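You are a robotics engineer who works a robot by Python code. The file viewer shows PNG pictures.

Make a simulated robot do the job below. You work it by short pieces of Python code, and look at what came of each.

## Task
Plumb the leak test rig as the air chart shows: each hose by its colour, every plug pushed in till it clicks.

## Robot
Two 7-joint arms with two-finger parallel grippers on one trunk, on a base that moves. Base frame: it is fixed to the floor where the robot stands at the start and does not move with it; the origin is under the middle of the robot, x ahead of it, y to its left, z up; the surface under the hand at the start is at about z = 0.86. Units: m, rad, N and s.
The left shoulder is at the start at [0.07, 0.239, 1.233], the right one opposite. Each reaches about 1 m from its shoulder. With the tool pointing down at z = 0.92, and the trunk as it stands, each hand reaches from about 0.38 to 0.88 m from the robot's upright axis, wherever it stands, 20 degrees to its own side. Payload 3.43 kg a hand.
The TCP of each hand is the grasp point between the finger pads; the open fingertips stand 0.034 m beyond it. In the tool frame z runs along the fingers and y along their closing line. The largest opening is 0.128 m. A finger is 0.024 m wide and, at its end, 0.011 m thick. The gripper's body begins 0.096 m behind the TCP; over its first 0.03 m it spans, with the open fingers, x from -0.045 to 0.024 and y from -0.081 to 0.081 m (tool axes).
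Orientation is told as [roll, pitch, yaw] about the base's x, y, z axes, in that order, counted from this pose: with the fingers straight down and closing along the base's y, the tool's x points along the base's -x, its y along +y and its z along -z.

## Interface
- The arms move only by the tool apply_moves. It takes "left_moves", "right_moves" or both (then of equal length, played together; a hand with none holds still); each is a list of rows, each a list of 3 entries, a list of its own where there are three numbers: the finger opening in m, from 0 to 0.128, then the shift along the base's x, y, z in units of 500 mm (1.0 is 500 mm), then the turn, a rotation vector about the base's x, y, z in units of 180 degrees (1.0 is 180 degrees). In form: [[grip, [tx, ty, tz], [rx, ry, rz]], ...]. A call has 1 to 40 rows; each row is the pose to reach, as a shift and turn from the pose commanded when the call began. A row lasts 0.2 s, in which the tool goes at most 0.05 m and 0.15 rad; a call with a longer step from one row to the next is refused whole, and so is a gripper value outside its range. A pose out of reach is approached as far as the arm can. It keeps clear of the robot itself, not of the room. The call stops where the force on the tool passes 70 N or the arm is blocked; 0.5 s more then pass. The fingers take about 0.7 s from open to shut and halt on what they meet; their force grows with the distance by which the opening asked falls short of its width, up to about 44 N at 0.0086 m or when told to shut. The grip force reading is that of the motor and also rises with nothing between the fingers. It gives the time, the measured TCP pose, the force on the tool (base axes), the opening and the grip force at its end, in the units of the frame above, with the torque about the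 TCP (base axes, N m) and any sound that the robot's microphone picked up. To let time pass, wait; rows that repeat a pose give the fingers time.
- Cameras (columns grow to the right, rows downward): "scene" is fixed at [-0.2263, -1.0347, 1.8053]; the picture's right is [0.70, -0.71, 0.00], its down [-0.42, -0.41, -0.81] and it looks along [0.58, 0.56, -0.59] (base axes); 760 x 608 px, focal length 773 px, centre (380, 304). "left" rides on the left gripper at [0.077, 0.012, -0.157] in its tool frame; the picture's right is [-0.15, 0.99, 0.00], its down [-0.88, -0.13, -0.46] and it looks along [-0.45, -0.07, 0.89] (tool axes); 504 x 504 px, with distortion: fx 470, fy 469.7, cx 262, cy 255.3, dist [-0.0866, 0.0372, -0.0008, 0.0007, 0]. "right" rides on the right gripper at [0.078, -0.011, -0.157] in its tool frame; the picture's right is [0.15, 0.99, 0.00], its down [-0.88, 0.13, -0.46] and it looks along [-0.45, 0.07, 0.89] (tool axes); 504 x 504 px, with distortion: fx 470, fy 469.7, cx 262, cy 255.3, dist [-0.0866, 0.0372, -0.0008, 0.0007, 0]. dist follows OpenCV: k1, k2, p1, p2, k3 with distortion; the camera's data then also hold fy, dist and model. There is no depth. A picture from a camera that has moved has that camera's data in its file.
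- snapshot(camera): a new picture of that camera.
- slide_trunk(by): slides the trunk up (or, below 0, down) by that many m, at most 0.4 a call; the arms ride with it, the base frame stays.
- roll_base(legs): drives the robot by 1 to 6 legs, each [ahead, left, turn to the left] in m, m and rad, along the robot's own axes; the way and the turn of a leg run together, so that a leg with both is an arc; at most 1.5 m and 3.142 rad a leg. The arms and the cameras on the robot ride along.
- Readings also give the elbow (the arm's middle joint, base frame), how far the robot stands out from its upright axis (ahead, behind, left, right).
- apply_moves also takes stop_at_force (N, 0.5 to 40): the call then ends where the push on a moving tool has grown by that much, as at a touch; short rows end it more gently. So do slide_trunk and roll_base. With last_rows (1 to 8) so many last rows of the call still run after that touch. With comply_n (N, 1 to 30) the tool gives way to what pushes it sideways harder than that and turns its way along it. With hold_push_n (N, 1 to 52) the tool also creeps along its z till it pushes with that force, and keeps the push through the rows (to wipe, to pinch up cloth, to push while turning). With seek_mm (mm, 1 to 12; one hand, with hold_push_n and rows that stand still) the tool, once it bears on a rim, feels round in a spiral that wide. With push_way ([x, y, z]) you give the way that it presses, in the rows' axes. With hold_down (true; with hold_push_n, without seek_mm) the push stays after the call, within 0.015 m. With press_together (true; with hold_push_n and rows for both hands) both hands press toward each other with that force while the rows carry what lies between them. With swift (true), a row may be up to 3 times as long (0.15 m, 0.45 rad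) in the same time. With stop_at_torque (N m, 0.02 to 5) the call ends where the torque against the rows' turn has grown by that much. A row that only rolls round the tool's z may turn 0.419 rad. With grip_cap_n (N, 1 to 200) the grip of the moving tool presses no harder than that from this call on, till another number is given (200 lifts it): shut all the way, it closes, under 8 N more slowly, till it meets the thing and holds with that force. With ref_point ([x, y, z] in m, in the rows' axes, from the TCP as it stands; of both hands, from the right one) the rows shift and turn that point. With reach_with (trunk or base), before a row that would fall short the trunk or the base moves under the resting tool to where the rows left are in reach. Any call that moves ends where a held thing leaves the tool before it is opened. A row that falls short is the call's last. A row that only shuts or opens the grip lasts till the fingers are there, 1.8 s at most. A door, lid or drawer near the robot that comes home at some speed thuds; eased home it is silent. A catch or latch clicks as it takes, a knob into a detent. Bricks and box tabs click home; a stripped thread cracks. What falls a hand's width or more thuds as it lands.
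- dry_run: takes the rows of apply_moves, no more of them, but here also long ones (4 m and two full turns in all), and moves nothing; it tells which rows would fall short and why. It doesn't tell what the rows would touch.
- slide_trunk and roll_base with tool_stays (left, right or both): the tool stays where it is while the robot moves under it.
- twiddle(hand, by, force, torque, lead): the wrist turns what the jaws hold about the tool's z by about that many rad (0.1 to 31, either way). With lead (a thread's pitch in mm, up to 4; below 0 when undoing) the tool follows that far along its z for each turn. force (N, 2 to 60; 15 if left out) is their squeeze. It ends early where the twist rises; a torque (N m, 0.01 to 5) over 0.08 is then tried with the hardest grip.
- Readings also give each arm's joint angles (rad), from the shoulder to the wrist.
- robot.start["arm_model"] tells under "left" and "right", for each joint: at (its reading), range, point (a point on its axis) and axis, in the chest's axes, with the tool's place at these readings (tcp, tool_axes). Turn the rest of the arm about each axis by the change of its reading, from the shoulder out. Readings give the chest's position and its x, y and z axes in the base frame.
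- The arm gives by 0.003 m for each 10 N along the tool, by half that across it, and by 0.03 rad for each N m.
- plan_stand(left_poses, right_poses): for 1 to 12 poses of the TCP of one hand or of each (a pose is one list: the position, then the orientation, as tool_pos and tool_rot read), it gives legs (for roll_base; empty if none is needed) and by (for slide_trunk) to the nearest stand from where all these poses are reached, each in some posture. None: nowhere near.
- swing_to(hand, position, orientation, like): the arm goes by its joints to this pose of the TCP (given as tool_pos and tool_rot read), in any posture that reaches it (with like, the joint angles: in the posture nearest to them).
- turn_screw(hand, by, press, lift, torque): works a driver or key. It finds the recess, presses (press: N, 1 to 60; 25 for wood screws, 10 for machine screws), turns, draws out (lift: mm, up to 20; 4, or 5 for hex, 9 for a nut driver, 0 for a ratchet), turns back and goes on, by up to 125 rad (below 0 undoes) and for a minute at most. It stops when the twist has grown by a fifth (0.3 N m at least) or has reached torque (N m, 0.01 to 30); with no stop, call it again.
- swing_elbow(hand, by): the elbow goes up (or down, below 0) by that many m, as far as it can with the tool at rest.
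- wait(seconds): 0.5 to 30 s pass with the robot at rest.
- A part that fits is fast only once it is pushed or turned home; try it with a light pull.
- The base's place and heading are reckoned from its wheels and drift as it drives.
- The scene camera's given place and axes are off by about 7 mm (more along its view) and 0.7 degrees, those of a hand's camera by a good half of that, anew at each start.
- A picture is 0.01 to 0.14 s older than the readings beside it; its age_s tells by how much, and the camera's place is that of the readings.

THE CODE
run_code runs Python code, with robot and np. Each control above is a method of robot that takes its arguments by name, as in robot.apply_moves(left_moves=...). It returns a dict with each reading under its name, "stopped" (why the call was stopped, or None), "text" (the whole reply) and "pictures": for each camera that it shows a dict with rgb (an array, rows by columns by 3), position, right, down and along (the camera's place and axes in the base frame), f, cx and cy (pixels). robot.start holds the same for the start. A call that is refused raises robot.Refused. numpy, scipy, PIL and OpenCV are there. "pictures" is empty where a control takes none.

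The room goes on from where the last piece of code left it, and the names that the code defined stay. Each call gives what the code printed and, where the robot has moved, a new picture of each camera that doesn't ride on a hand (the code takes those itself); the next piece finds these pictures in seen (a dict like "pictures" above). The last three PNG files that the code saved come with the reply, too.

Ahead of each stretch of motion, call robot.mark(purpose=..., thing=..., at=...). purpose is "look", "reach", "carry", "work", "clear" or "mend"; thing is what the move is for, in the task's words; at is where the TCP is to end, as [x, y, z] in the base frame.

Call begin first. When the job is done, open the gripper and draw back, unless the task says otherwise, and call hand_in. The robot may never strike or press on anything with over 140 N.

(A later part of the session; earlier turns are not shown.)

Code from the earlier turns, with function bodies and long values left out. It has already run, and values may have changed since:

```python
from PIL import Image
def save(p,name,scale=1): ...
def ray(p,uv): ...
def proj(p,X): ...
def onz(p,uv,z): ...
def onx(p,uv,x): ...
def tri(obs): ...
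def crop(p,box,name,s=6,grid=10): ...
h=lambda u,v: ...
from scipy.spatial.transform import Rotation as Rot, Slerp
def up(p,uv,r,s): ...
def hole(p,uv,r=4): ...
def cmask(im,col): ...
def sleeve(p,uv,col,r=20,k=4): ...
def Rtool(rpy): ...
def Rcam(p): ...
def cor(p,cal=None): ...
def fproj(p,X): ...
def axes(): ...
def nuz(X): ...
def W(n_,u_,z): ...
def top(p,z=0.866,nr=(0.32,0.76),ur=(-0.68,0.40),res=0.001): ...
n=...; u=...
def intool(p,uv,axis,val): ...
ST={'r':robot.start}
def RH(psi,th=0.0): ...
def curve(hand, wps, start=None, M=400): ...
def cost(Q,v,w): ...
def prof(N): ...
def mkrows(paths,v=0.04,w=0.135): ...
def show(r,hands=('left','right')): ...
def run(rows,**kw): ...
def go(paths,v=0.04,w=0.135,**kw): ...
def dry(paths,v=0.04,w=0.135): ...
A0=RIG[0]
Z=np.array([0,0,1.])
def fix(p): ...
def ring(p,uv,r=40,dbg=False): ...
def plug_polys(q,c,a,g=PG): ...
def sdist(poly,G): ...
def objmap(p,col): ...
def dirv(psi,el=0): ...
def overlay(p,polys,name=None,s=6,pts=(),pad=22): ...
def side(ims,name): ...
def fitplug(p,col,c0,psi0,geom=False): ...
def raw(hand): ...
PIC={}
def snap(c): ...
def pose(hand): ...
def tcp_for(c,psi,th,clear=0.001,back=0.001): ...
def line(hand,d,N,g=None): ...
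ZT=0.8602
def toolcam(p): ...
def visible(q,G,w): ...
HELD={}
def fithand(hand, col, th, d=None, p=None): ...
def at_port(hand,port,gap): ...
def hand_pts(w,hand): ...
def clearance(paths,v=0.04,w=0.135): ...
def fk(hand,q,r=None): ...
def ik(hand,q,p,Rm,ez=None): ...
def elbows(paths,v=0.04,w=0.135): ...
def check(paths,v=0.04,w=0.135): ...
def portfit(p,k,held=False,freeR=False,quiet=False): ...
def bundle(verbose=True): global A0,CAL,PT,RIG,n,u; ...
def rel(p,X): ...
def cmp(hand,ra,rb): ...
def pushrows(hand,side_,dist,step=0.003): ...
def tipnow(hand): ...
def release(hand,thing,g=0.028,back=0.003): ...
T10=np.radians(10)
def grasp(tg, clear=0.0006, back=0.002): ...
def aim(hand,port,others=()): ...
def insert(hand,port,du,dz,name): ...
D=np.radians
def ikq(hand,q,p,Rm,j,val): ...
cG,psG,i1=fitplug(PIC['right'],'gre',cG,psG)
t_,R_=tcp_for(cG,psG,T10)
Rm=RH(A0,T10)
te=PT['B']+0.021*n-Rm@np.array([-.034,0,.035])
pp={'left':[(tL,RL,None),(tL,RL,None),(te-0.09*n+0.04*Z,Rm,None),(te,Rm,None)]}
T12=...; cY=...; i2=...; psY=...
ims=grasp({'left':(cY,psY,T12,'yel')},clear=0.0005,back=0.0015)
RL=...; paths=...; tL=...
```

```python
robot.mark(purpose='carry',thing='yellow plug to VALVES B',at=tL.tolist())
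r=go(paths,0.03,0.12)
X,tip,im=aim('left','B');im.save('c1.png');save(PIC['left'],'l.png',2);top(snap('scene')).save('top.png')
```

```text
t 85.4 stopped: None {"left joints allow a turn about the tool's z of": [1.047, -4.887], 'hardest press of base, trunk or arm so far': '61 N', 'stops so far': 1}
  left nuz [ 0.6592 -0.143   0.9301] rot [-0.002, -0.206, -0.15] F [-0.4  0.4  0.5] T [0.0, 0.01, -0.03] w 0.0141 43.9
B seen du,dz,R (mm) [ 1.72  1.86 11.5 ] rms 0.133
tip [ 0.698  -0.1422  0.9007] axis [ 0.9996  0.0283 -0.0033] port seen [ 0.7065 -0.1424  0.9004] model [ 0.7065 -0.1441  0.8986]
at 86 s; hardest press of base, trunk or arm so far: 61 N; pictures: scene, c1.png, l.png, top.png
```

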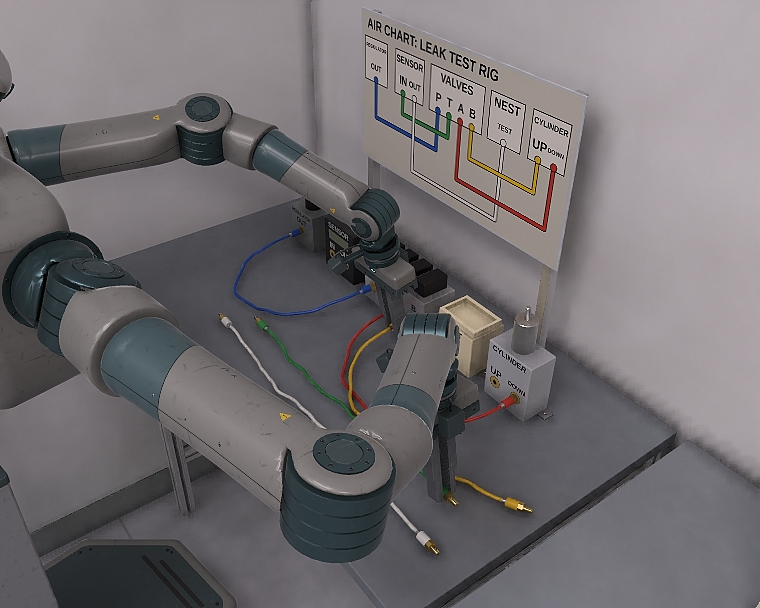

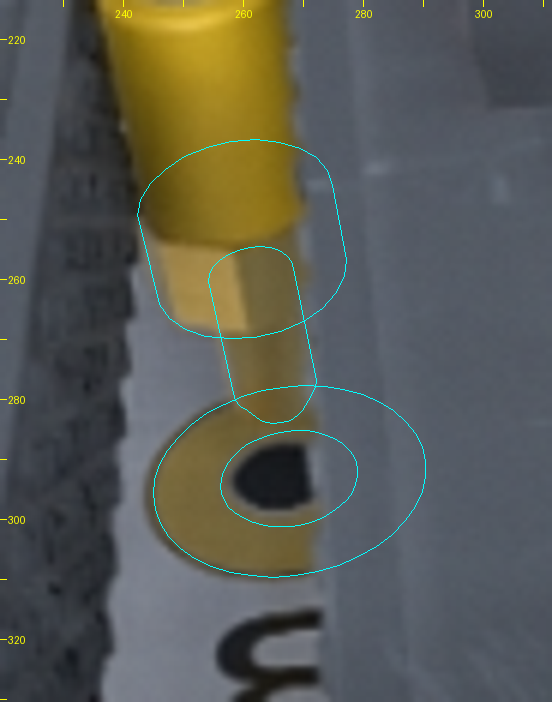

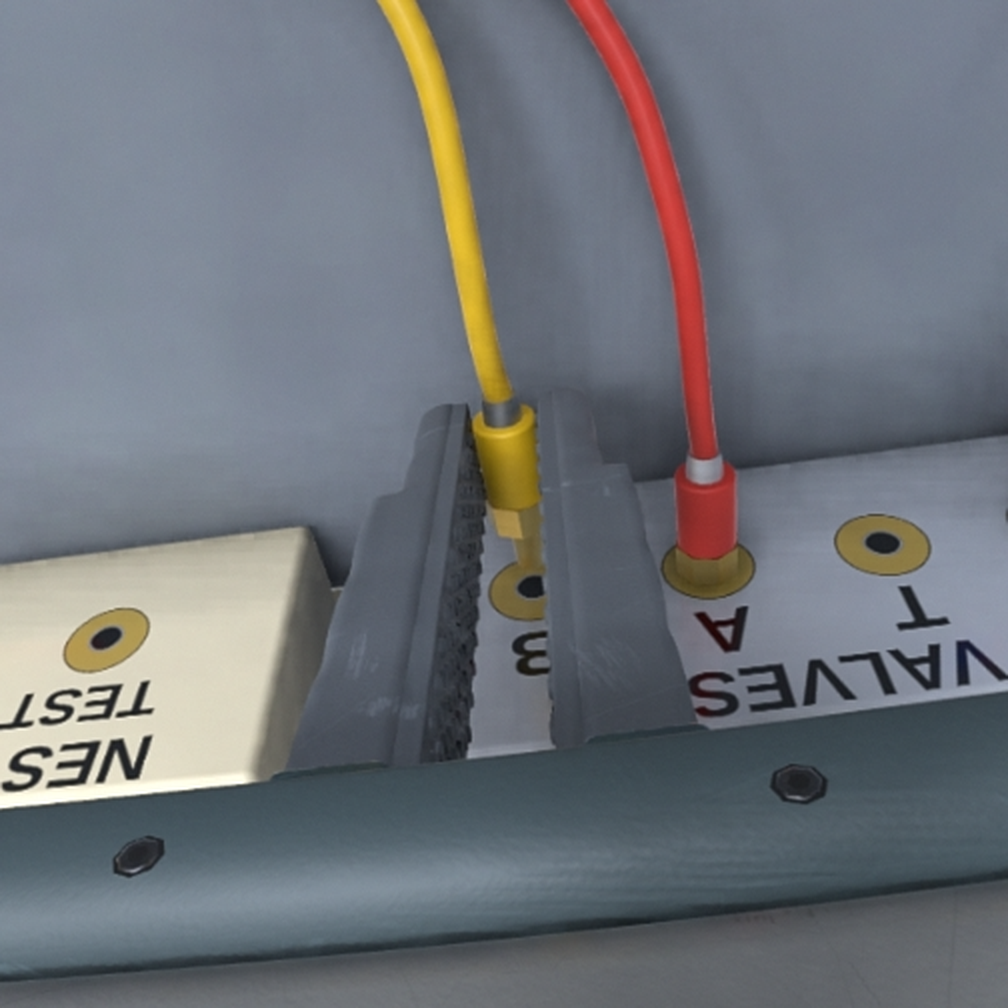

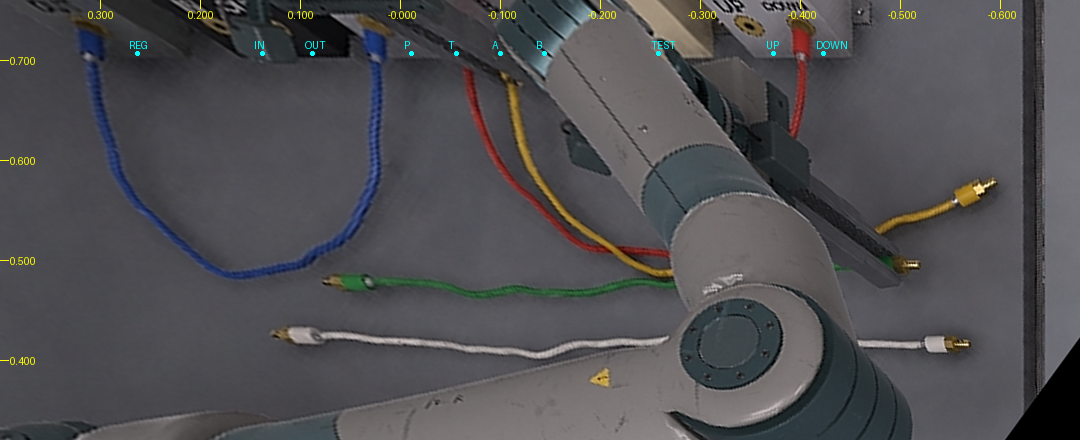

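```python
ok=insert('left','B',-0.0006,-0.0011,'yellow plug into VALVES B');print(ok)
if ok:
    release('left','yellow plug in VALVES B',0.028)
    cL=W(0.478,0.051,ZT+.0073);psL=A0+D(88)
    p0,Rs=pose('left');tL,RL=tcp_for(cL,psL,T10)
    paths={'left':[(p0+0.08*Z-0.025*n,Rs,0.028),(tL+0.10*Z,RL,None),(tL+0.05*Z,RL,None)]}
    check(paths)
    robot.mark(purpose='reach',thing="green hose's left plug",at=tL.tolist())
    r=go(paths)
    p=snap('left');save(p,'l.png',2)
    cL,psL,im=fitplug(p,'gre',cL,psL);side([Image.open('c1.png'),im],'c1.png');top(snap('scene')).save('top.png')
```

```text
t 89.0 stopped: None {"left joints allow a turn about the tool's z of": [0.873, -5.061], 'heard': 'snap', 'hardest press of base, trunk or arm so far': '61 N', 'stops so far': 1}
  left nuz [ 0.6816 -0.1447  0.9277] rot [0.0, -0.195, -0.15] F [-11.8   2.6   4.5] T [0.12, 0.24, 0.07] w 0.0141 44.3
tip [ 0.7207 -0.1434  0.8992] heard snap
t 90.0 stopped: None {"left joints allow a turn about the tool's z of": [0.873, -4.887], 'hardest press of base, trunk or arm so far': '61 N', 'stops so far': 1}
  left nuz [ 0.6814 -0.1438  0.9273] rot [-0.002, -0.21, -0.15] F [ 5.  -0.4  2.8] T [-0.07, -0.17, -0.07] w 0.0141 44.0
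tip [ 0.7207 -0.1426  0.8987] pull 5.028732287487502
True
t 91.1 stopped: None {"left joints allow a turn about the tool's z of": [0.873, -4.887], 'hardest press of base, trunk or arm so far': '61 N', 'stops so far': 1}
  left nuz [ 0.6825 -0.1432  0.9266] rot [0.003, -0.203, -0.151] F [ 0.   0.5 -0.5] T [-0.01, -0.01, -0.01] w 0.0279 0.0
left near {'valves': (0.0084, 0)} lowest 0.8965
hands apart 0.172
left elbow max u 0.292 (wall 0.467) min z 1.25 end [0.4405 0.2913 1.3544] q [ 1.9   0.02 -2.07  1.89 -1.38  1.19 -0.03] joint margin 0.04
rows [16] every row is in reach
t 94.9 stopped: None {"left joints allow a turn about the tool's z of": [2.967, -3.316], 'hardest press of base, trunk or arm so far': '61 N', 'stops so far': 1}
  left nuz [0.477  0.0431 0.9465] rot [0.001, -0.175, 1.371] F [ 0.6 -0.2 -0.5] T [0.01, -0.01, 0.01] w 0.0279 0.0
gre nuz [0.478  0.0424 0.8675] heading 91.4 rms 0.074 []
at 95 s; hardest press of base, trunk or arm so far: 61 N; pictures: scene, l.png, c1.png, top.png
```

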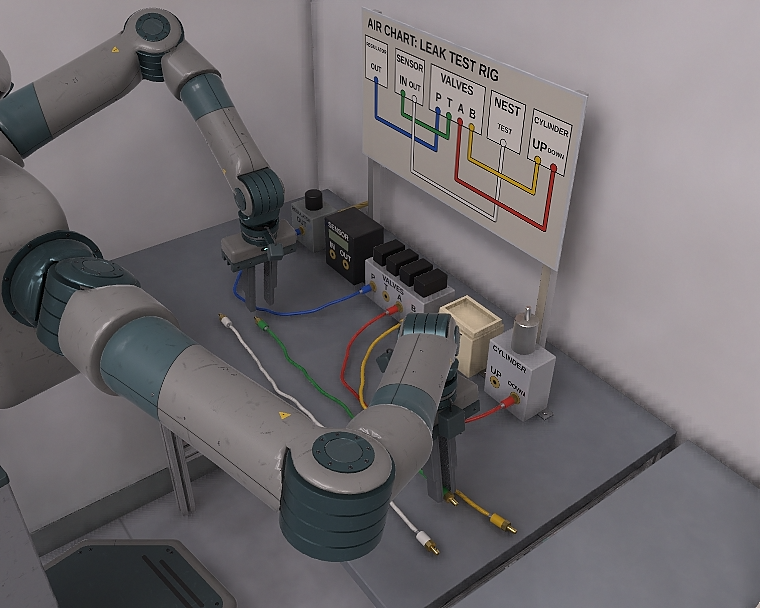

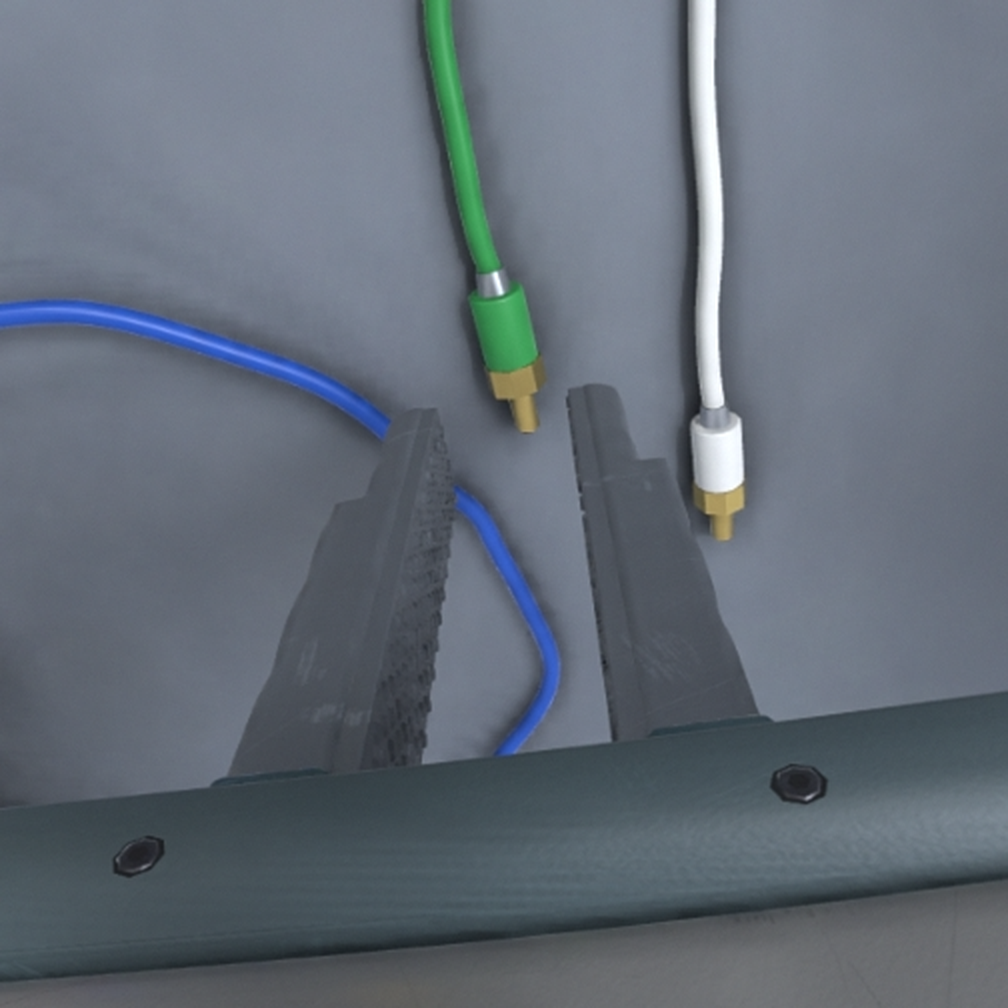

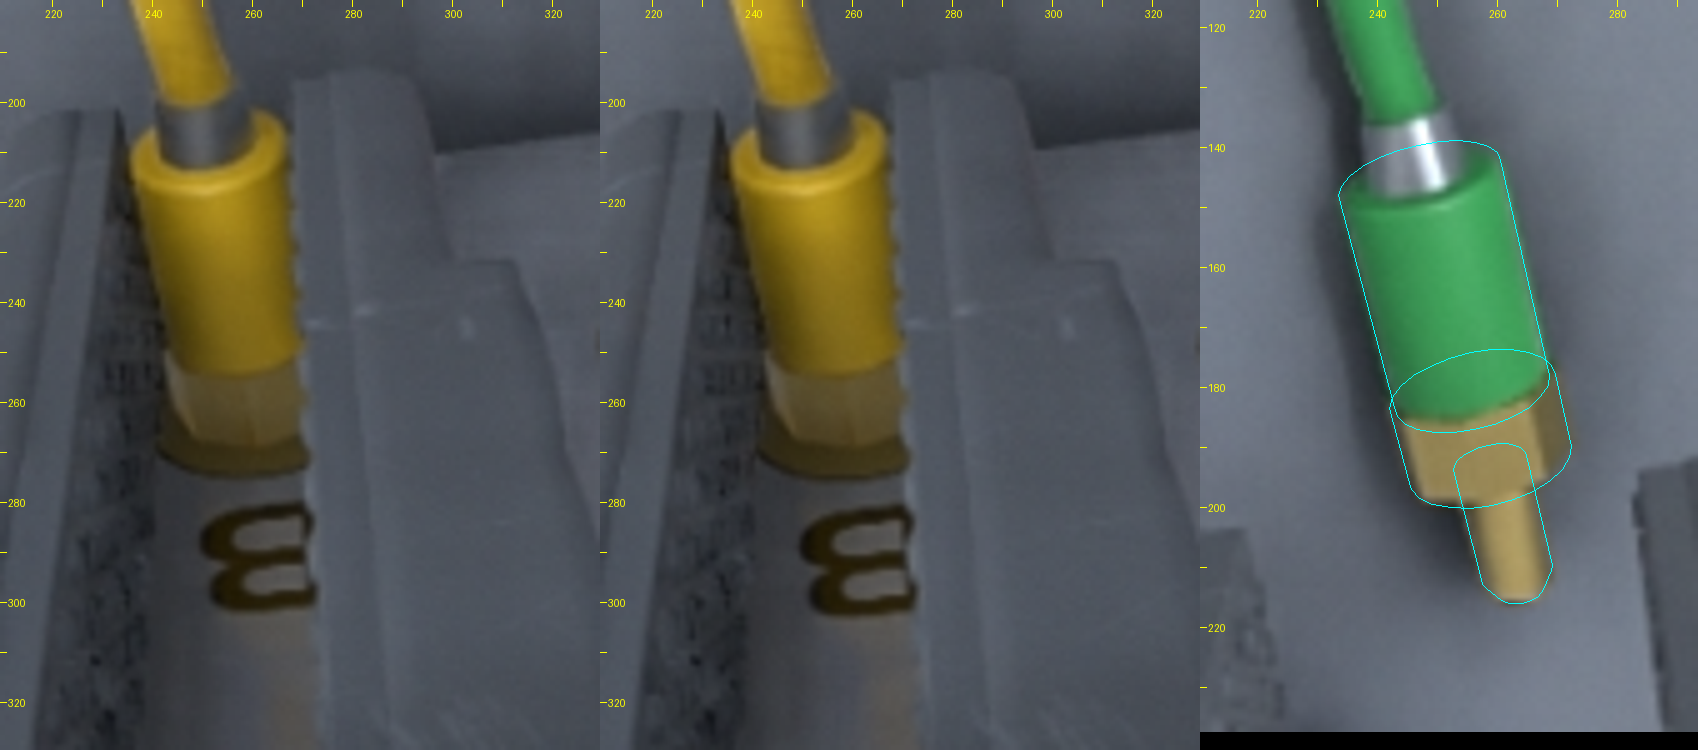

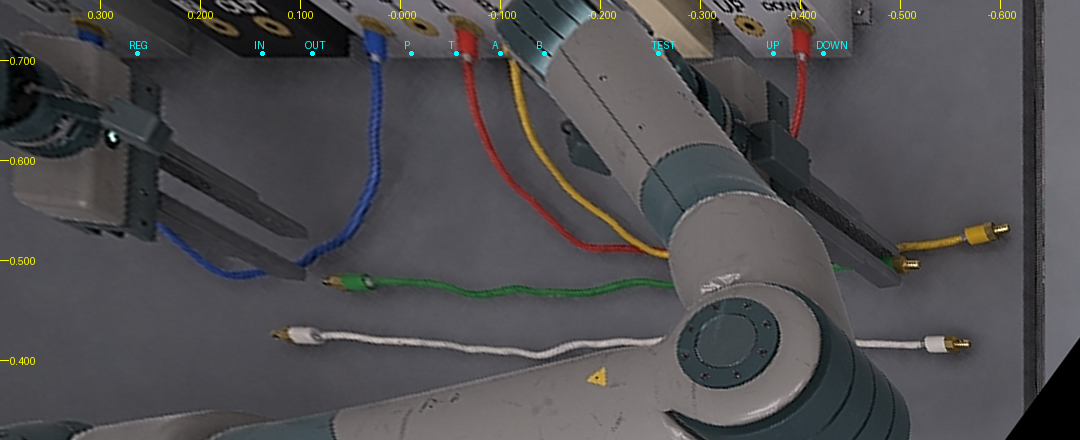

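```python
def mkrows(paths,v=0.04,w=0.135):
    Qs={hd:curve(hd,wp) for hd,wp in paths.items()}
    c=np.r_[0,np.cumsum(np.maximum.reduce([np.diff(cost(Q,v,w)) for Q in Qs.values()]))]
    N=2
    while prof(N)[1]*c[-1]>1: N+=1
    s=prof(N)[0];out={}
    for hd,Q in Qs.items():
        q=np.stack([np.interp(s*c[-1],c,Q[:,j]) for j in range(7)],1)
        out[hd+'_moves']=[[float(np.clip(a[6],0,.128)),(a[:3]/0.5).tolist(),(a[3:6]/np.pi).tolist()] for a in q]
    return out
def span(paths,v,w):
    rows=mkrows(paths,v,w);C={}
    for hd in paths:
        p0,Rs=pose(hd);C[hd]=np.array([p0+np.array(t)*.5+Rot.from_rotvec(np.array(rv)*np.pi).as_matrix()@Rs@HELD[hd]['c'] for g,t,rv in rows[hd+'_moves']])
    print('span',np.linalg.norm(C['left']-C['right'],axis=1).round(3));print(nuz(C['right'])[-8:].round(3))
ims=grasp({'left':(cL,psL,T10,'gre')},clear=0.0005,back=0.002)
if ims and 0.011<ST['r']['left_grip_width']<0.017:
    tL,RL=at_port('left','IN',0.009);tR,RR=at_port('right','T',0.009)
    paths={'left':[(W(0.54,0.03,1.0),RH(A0+D(75),T10),None),(W(0.635,0.12,1.02),RH(A0+D(15),T10),None),(W(0.645,0.14,0.99),RH(A0,T10),None),(tL,RL,None)],
    'right':[(W(0.54,-0.47,1.02),RH(A0-D(72),T10),None),(W(0.635,-0.17,1.03),RH(A0-D(12),T10),None),(W(0.645,-0.055,0.995),RH(A0,T10),None),(tR,RR,None)]}
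    check(paths,0.032,0.12);span(paths,0.032,0.12)
side(ims,'c1.png');save(snap('right'),'r.png',2)
```

```text
t 96.4 stopped: None {"left joints allow a turn about the tool's z of": [2.967, -3.142], 'hardest press of base, trunk or arm so far': '61 N', 'stops so far': 1}
  left nuz [0.4757 0.0365 0.8974] rot [-0.001, -0.176, 1.434] F [-0.6  0.7 -0.1] T [0.01, 0.04, 0.01] w 0.0279 0.0
t 97.2 stopped: None {'left_mean force': [-0.03, 0.25, 0.18], 'right_mean force': [0.05, -0.01, -0.08], "left joints allow a turn about the tool's z of": [2.967, -3.142], 'hardest press of base, trunk or arm so far': '61 N', 'stops so far': 1}
  left nuz [0.4758 0.0363 0.8973] rot [0.0, -0.176, 1.434] F [ 0.5  0.4 -1.4] T [-0.01, -0.01, 0.04] w 0.0145 44.1
left gre in tool [-0.0024  0.0002  0.0301] [-0.9845  0.0231  0.1736] tip [-0.0335  0.0009  0.0355]
left near {'sensor': (0.0095, 20)} lowest 0.8657
right near {'valves': (0.0094, 20)} lowest 0.8915
hands apart 0.03
left elbow max u 0.399 (wall 0.467) min z 1.29 end [0.4311 0.3917 1.2901] q [ 1.74  0.26 -2.03  1.55 -1.55  1.08 -2.01] joint margin 0.36
right elbow max u -0.373 (wall 0.467) min z 1.14 end [ 0.4997 -0.3726  1.1362] q [ 1.29  0.58 -1.36  1.77  1.18 -1.62  1.3 ] joint margin 0.22
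rows [21, 21] every row is in reach
span [0.551 0.545 0.534 0.517 0.498 0.478 0.456 0.434 0.411 0.389 0.366 0.343 0.319 0.295 0.27  0.244 0.22  0.202 0.195 0.193 0.193]
[[ 0.637 -0.176  0.994]
 [ 0.643 -0.144  0.991]
 [ 0.648 -0.113  0.984]
 [ 0.651 -0.084  0.969]
 [ 0.657 -0.065  0.944]
 [ 0.662 -0.057  0.919]
 [ 0.665 -0.056  0.904]
 [ 0.666 -0.056  0.899]]
at 97 s; hardest press of base, trunk or arm so far: 61 N; pictures: scene, c1.png, r.png
```

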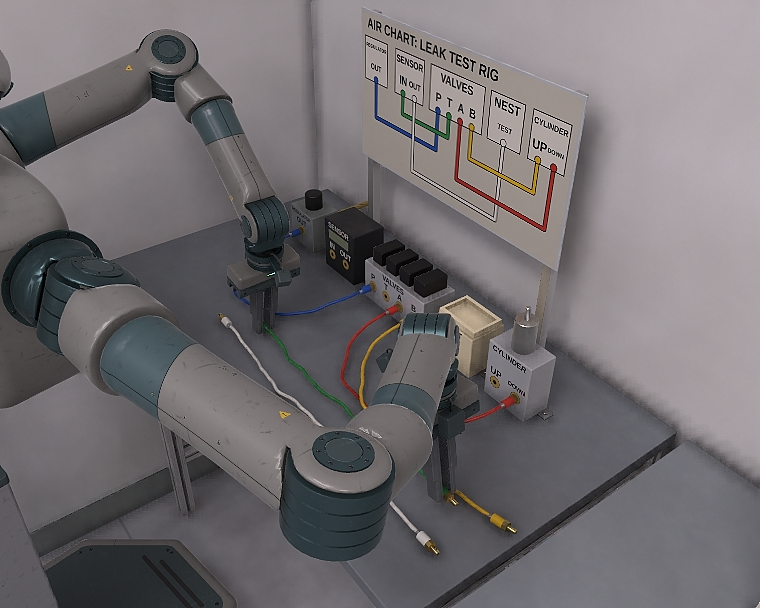

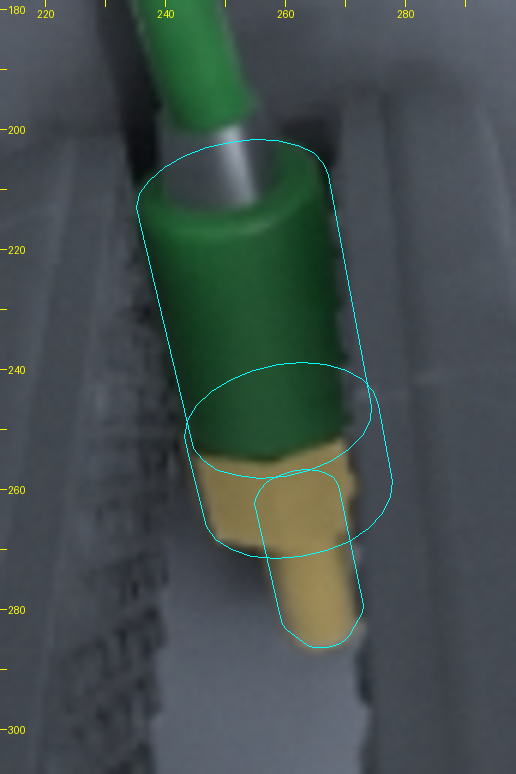

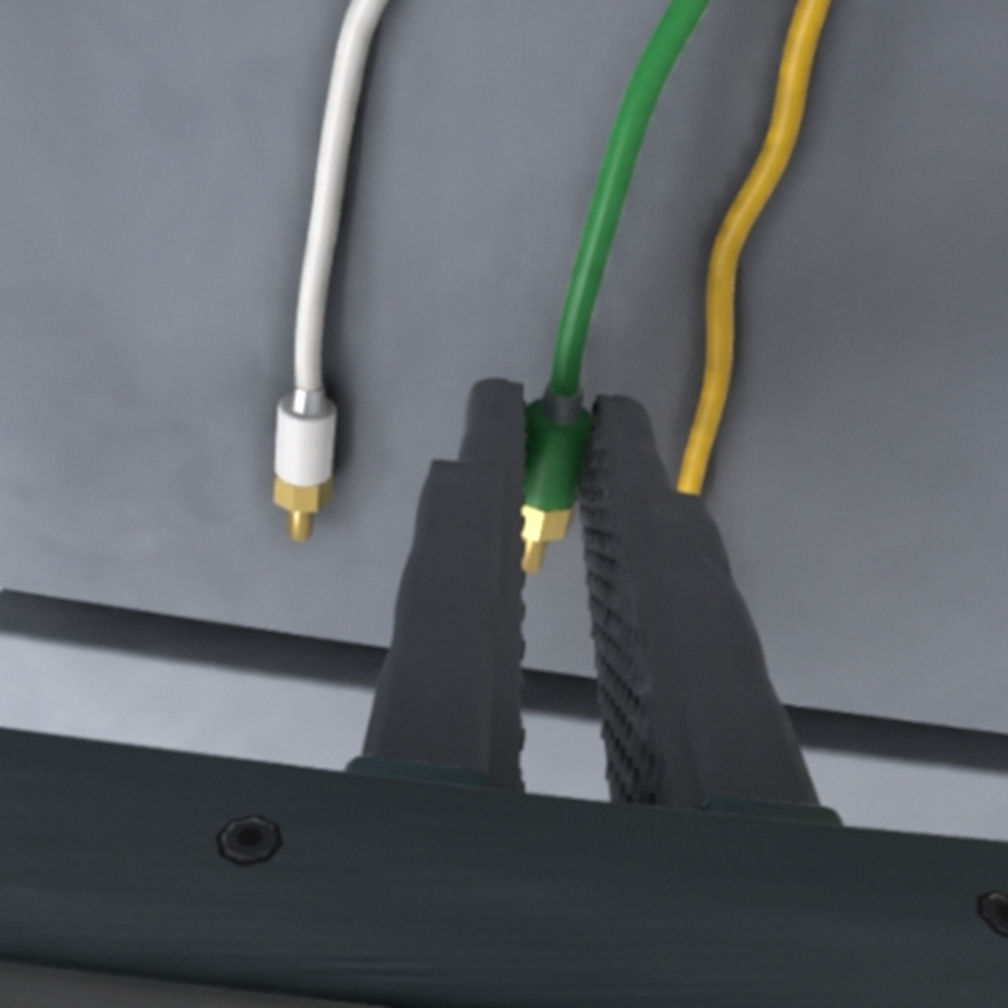

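```python
R11=PIC['right']
robot.mark(purpose='carry',thing='green hose to SENSOR IN and VALVES T',at=tR.tolist())
r=go(paths,0.032,0.12);print(nuz(r['left_elbow']))
Xl,tipl,i1=aim('left','IN');Xr,tipr,i2=aim('right','T');side([i1,i2],'c1.png')
side([Image.fromarray(PIC[k]['rgb']).resize((756,756)) for k in('left','right')],'l.png');top(snap('scene')).save('top.png')
```

```text
t 102.8 stopped: None {"left joints allow a turn about the tool's z of": [0.873, -5.236], "right joints allow a turn about the tool's z of": [1.92, -4.363], 'hardest press of base, trunk or arm so far': '61 N', 'stops so far': 1}
  left nuz [0.6583 0.1359 0.9274] rot [0.0, -0.173, -0.152] F [ 0.2  0.1 -0.9] T [0.0, -0.03, 0.0] w 0.0145 44.3
  right nuz [ 0.6608 -0.0554  0.9277] rot [0.001, -0.177, -0.165] F [ 0.6  0.3 -0.3] T [0.01, -0.04, 0.02] w 0.0144 44.3
[0.4314 0.3916 1.2895]
IN seen du,dz,R (mm) [ 0.73 -0.34 11.5 ] rms 0.204
tip [0.6978 0.1379 0.898 ] axis [ 0.9995  0.0311 -0.0019] port seen [0.7065 0.1383 0.8982] model [0.7065 0.1375 0.8986]
T seen du,dz,R (mm) [-0.43 -0.73 11.5 ] rms 0.116
tip [ 0.6985 -0.0564  0.8985] axis [ 0.9999 -0.0164  0.0024] port seen [ 0.7066 -0.0565  0.8978] model [ 0.7066 -0.0561  0.8986]
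at 103 s; hardest press of base, trunk or arm so far: 61 N; pictures: scene, c1.png, l.png, top.png
```

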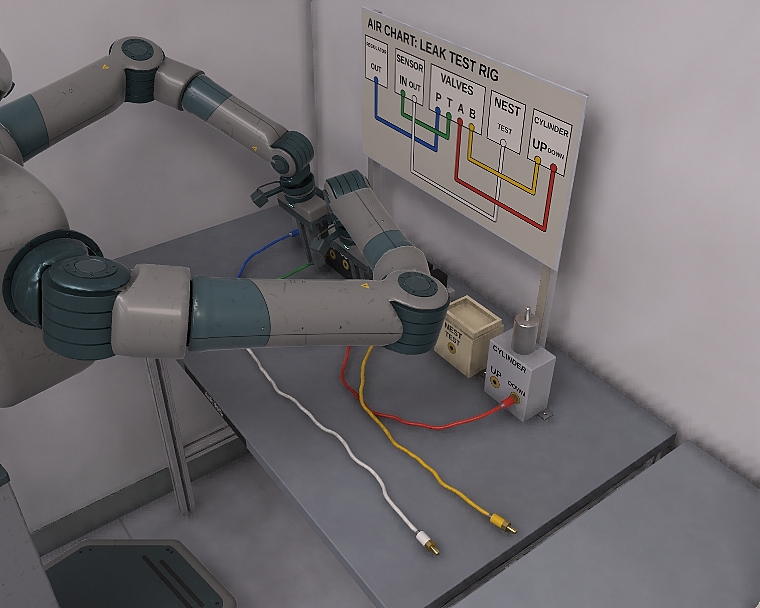

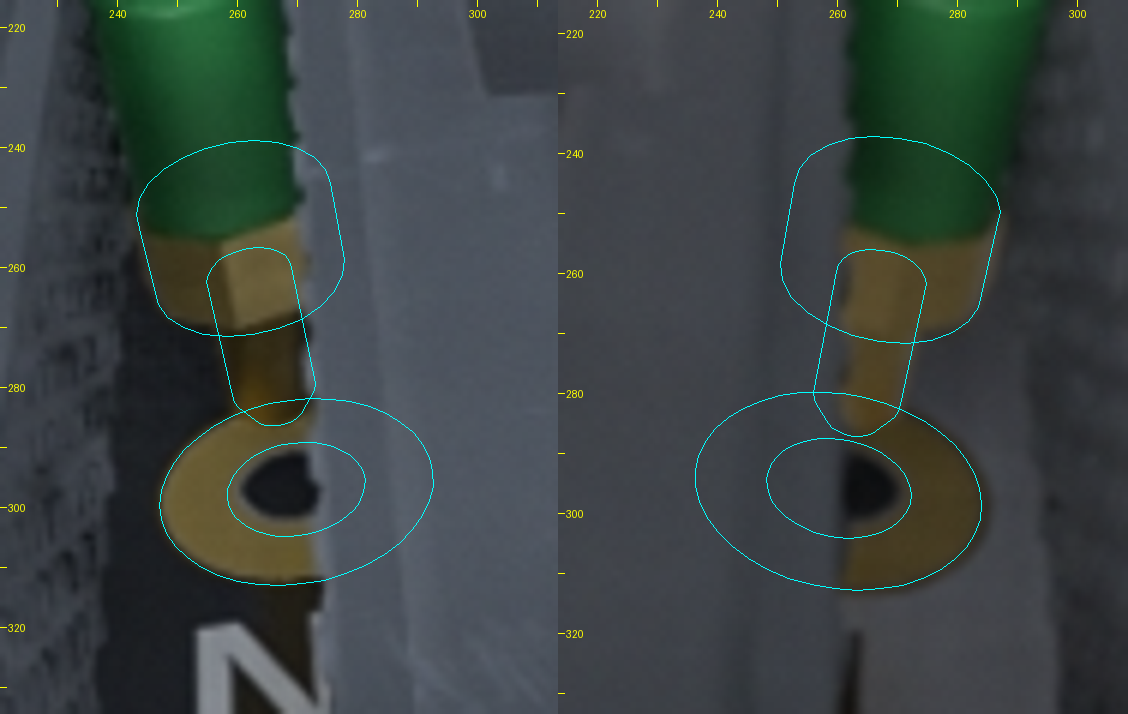

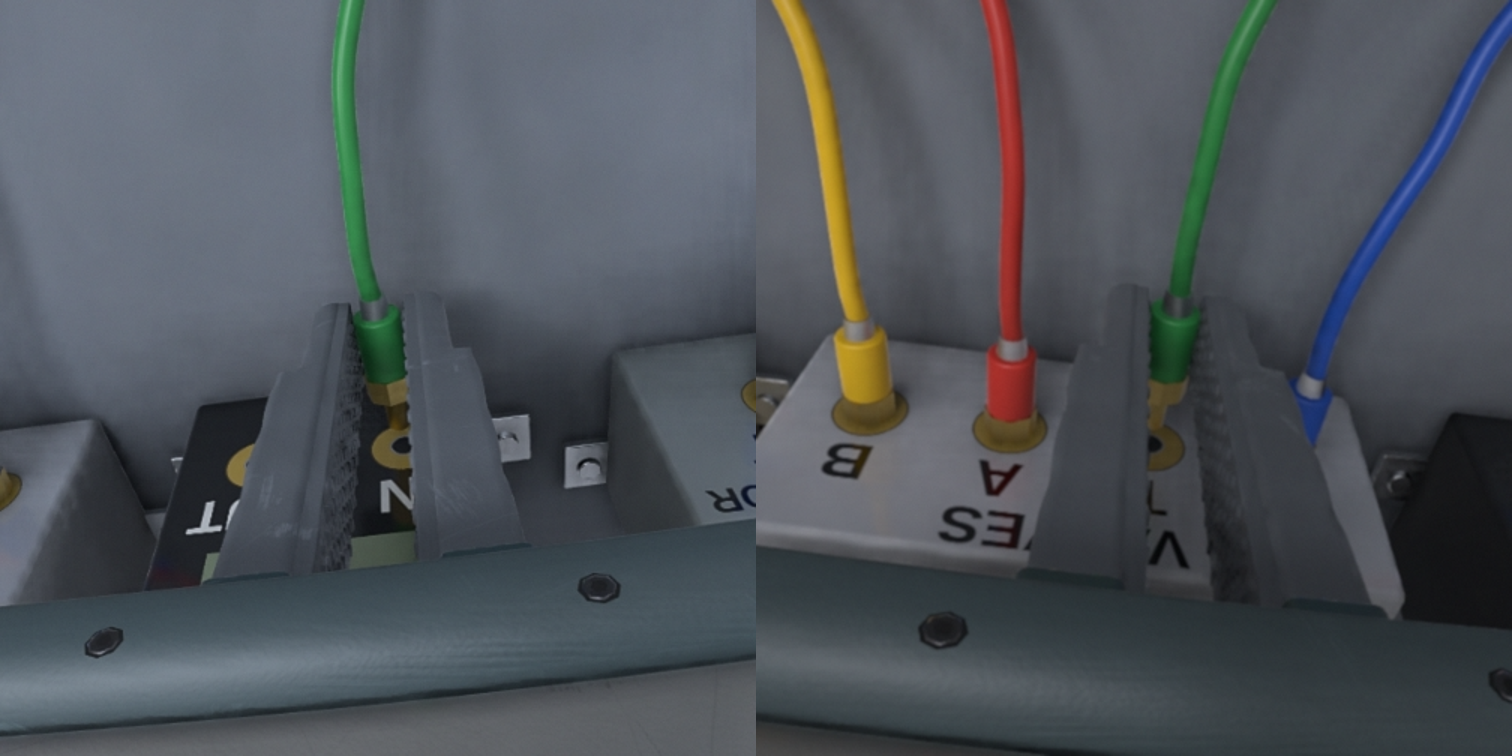

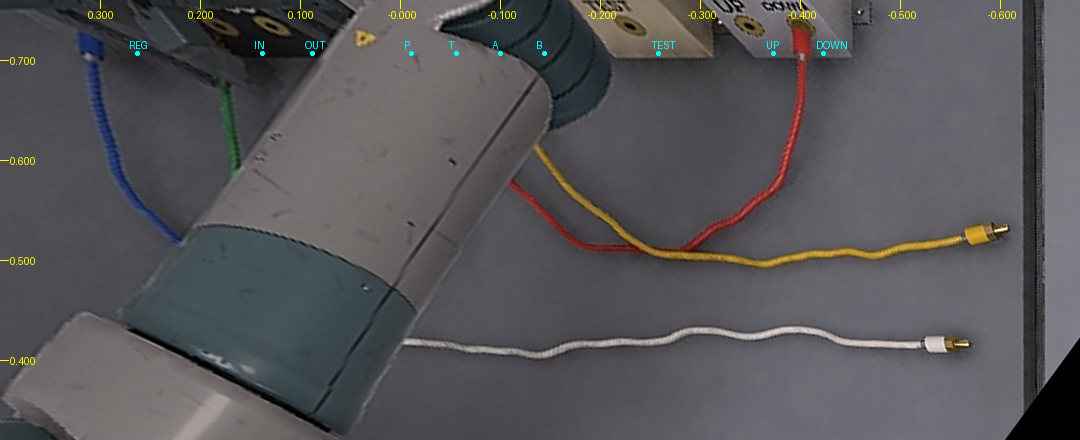

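```python
def insert(hand,port,du,dz,name):
    tp=tipnow(hand)
    robot.mark(purpose='work',thing=name,at=(pose(hand)[0]+n*(0.7212-tp[0])+du*u+dz*Z).tolist())
    r=run(pushrows(hand,du*u+dz*Z,0.7212-tp[0]+0.006,0.0025),stop_at_force=25)
    t1=tipnow(hand);print('tip',t1,'heard',r.get('heard'))
    i1=crop(PIC[hand],(210,180,330,330),'/tmp/_t.bmp',5)
    if 'snap' not in str(r.get('heard')) and 'click' not in str(r.get('heard')): i1.save('c1.png');print('NO CLICK');return False
    F=-nuz(r[hand+'_ft_force'])[0]
    robot.mark(purpose='work',thing='light pull: '+name,at=(pose(hand)[0]-0.001*n).tolist())
    r=run(line(hand,-n*(F/2200+0.004),3))
    t2=tipnow(hand);Fp=nuz(r[hand+'_ft_force'])[0];print('tip',t2,'pull',Fp)
    side([i1,crop(PIC[hand],(210,180,330,330),'/tmp/_t.bmp',5)],'c1.png')
    return bool(Fp>4 and t1[0]-t2[0]<0.0025)
def aim_insert(hand,port,name):
    X,tip,im=aim(hand,port);e=nuz(X-tip);dz_=(e[2]+PT[port][2]-tip[2])/2
    return insert(hand,port,e[1]+(0.0002 if hand=='right' else -0.0002),dz_,name)
ok=aim_insert('left','IN','green plug into SENSOR IN');print(ok)
Image.open('c1.png').save('c2.png')
if ok:
    release('left','green plug in SENSOR IN',0.028)
    ok=aim_insert('right','T','green plug into VALVES T');print(ok)
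top(snap('scene'),ZT+.0073,(0.38,0.58),(-0.66,-0.42),0.0004).save('top.png')
```

```text
IN seen du,dz,R (mm) [ 0.66 -0.13 11.5 ] rms 0.198
tip [0.6977 0.1381 0.898 ] axis [ 0.9995  0.0311 -0.0017] port seen [0.7065 0.1382 0.8984] model [0.7065 0.1375 0.8986]
t 105.8 stopped: None {"left joints allow a turn about the tool's z of": [0.873, -5.236], 'heard': 'snap', 'hardest press of base, trunk or arm so far': '61 N', 'stops so far': 1}
  left nuz [0.6811 0.1373 0.9279] rot [0.002, -0.154, -0.151] F [-14.7   1.3   1.9] T [0.08, 0.38, 0.0] w 0.0145 44.2
tip [0.7198 0.139  0.8975] heard snap
t 106.8 stopped: None {"left joints allow a turn about the tool's z of": [0.873, -5.061], 'hardest press of base, trunk or arm so far': '61 N', 'stops so far': 1}
  left nuz [0.6805 0.1367 0.9282] rot [-0.001, -0.179, -0.151] F [8.3 1.7 0.3] T [0.04, -0.16, 0.02] w 0.0145 44.1
tip [0.72   0.1384 0.8993] pull 8.34307616469917
True
t 107.5 stopped: None {"left joints allow a turn about the tool's z of": [0.873, -5.236], 'hardest press of base, trunk or arm so far': '61 N', 'stops so far': 1}
  left nuz [0.6793 0.1365 0.9281] rot [-0.001, -0.166, -0.159] F [0.4 0.6 0.2] T [-0.02, 0.01, -0.02] w 0.0286 0.1
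T seen du,dz,R (mm) [-0.25 -1.66 11.5 ] rms 0.114
tip [ 0.6986 -0.0563  0.8974] axis [ 0.9999 -0.0164  0.0022] port seen [ 0.7066 -0.0563  0.8969] model [ 0.7066 -0.0561  0.8986]
t 110.2 stopped: None {"right joints allow a turn about the tool's z of": [1.92, -4.189], 'heard': 'snap', 'hardest press of base, trunk or arm so far': '61 N', 'stops so far': 1}
  right nuz [ 0.6835 -0.0551  0.927 ] rot [-0.001, -0.164, -0.166] F [-14.   -1.1   0.8] T [-0.01, 0.31, 0.0] w 0.0144 44.3
tip [ 0.7213 -0.0562  0.8985] heard snap
t 111.1 stopped: None {"right joints allow a turn about the tool's z of": [1.92, -4.363], 'hardest press of base, trunk or arm so far': '61 N', 'stops so far': 1}
  right nuz [ 0.683  -0.0551  0.9265] rot [0.002, -0.181, -0.167] F [ 4.6 -1.2 -0.4] T [-0.02, -0.1, 0.01] w 0.0144 44.4
tip [ 0.7209 -0.0563  0.8992] pull 4.6469028379322195
True
at 111 s; hardest press of base, trunk or arm so far: 61 N; pictures: scene, c2.png, c1.png, top.png
```

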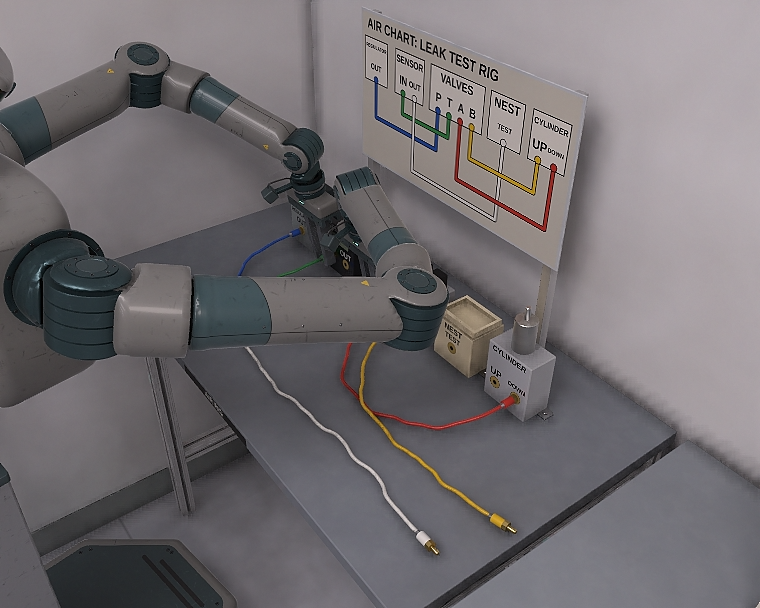

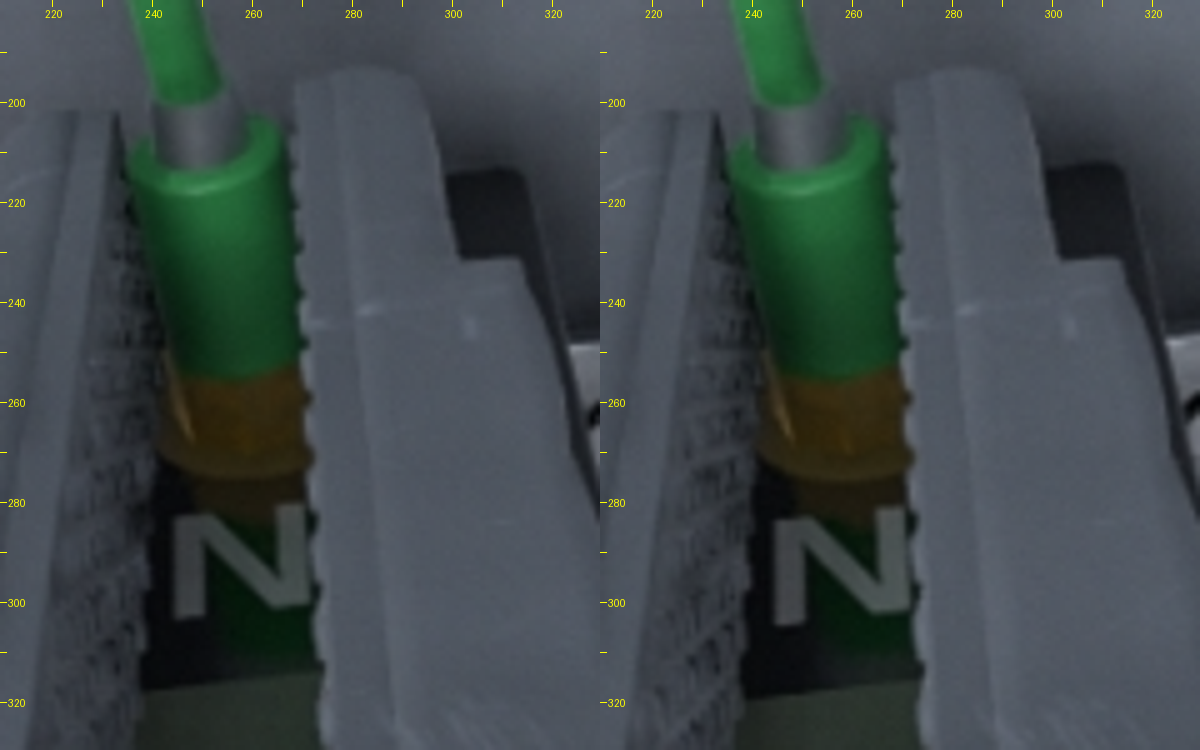

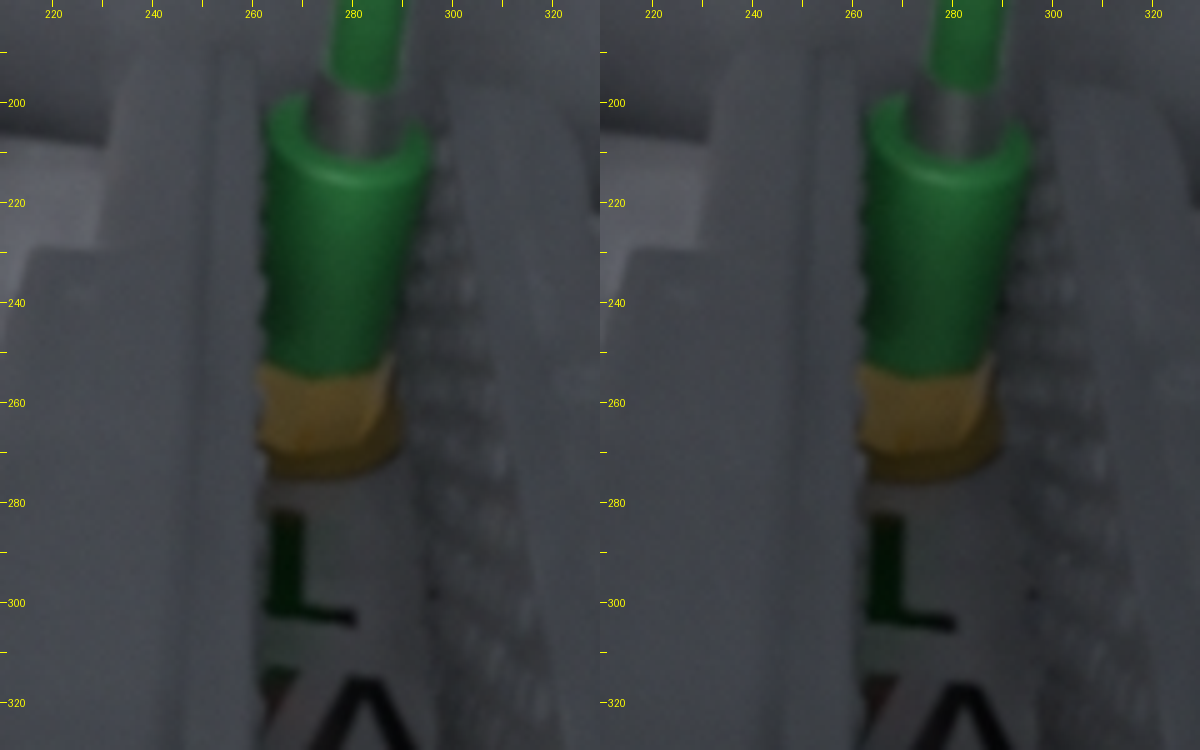

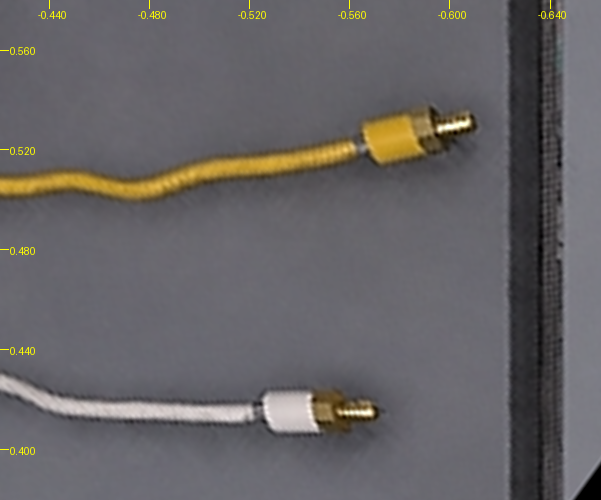

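```python
release('right','green plug in VALVES T',0.027,0.002)
cY=W(0.5245,-0.578,ZT+.0073);psY=A0-D(78);cW=W(0.425,0.094,ZT+.0073);psW=A0+D(88)
pl_,Rl_=pose('left');pr_,Rr_=pose('right')
tL,RL=tcp_for(cW,psW,T10);tR,RR=tcp_for(cY,psY,T10)
paths={'left':[(pl_+0.08*Z-0.02*n,Rl_,0.028),(W(0.57,0.09,1.02),RH(A0+D(50),T10),None),(tL+0.10*Z,RL,None),(tL+0.06*Z,RL,None)],
'right':[(pr_+0.09*Z-0.02*n,Rr_,0.027),(W(0.57,-0.30,1.03),RH(A0-D(35),T10),0.03),(tR+0.10*Z,RR,None),(tR+0.05*Z,RR,None)]}
check(paths)
```

```text
t 112.0 stopped: None {"right joints allow a turn about the tool's z of": [1.92, -4.363], 'hardest press of base, trunk or arm so far': '61 N', 'stops so far': 1}
  right nuz [ 0.6792 -0.0553  0.9264] rot [-0.004, -0.177, -0.163] F [-0.3 -0.7 -0.7] T [-0.01, -0.01, -0.01] w 0.0272 0.1
left near {'sensor': (0.011, 0)} lowest 0.8985
right near {'valves': (0.0122, 0)} lowest 0.8977
hands apart 0.029
left elbow max u 0.392 (wall 0.467) min z 1.29 end [0.4285 0.3286 1.3782] q [ 1.96  0.1  -2.1   2.12 -1.44  1.15  0.1 ] joint margin 0.39
right elbow max u -0.365 (wall 0.467) min z 1.15 end [ 0.1987 -0.6441  1.2321] q [ 1.2   1.6  -1.35  1.88  1.36 -1.47  1.83] joint margin 0.22
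rows [19, 19] every row is in reach
at 112 s; hardest press of base, trunk or arm so far: 61 N; pictures: scene
```

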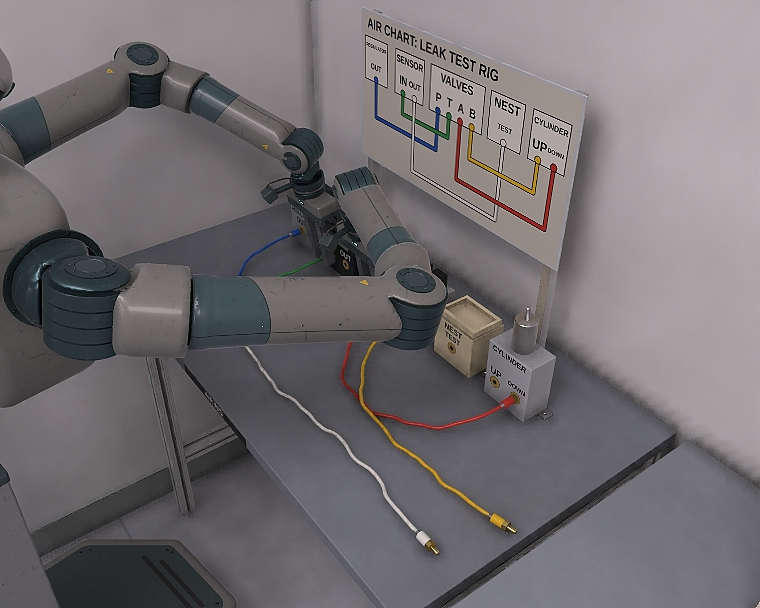

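```python
robot.mark(purpose='reach',thing="yellow hose's free plug (right hand) and white hose's left plug (left hand)",at=tR.tolist())
r=go(paths);print(r['right_joint angles'],nuz(r['left_elbow']))
side([Image.fromarray(snap(k)['rgb']).resize((756,756)) for k in('left','right')],'l.png')
cY,psY,i1=fitplug(PIC['right'],'yel',cY,psY);cW,psW,i2=fitplug(PIC['left'],'whi',cW,psW);side([i2,i1],'c1.png')
top(snap('scene')).save('top.png')
```

```text
t 116.4 stopped: None {"left joints allow a turn about the tool's z of": [2.967, -3.142], "right joints allow a turn about the tool's z of": [1.047, -4.712], 'hardest press of base, trunk or arm so far': '61 N', 'stops so far': 1}
  left nuz [0.4255 0.0875 0.9573] rot [-0.003, -0.176, 1.378] F [-0.   0.2  0.5] T [0.0, -0.01, -0.03] w 0.0286 0.1
  right nuz [ 0.5251 -0.5718  0.9465] rot [0.002, -0.174, -1.522] F [-0.4  0.  -0.3] T [0.0, 0.02, -0.01] w 0.0299 0.1
[1.168, 1.597, -1.318, 1.881, 1.361, -1.463, 1.831] [0.4269 0.3292 1.3824]
yel nuz [ 0.5259 -0.5786  0.8675] heading -78.8 rms 0.232 []
whi nuz [0.4247 0.0947 0.8675] heading 89.0 rms 0.076 []
at 116 s; hardest press of base, trunk or arm so far: 61 N; pictures: scene, l.png, c1.png, top.png
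```

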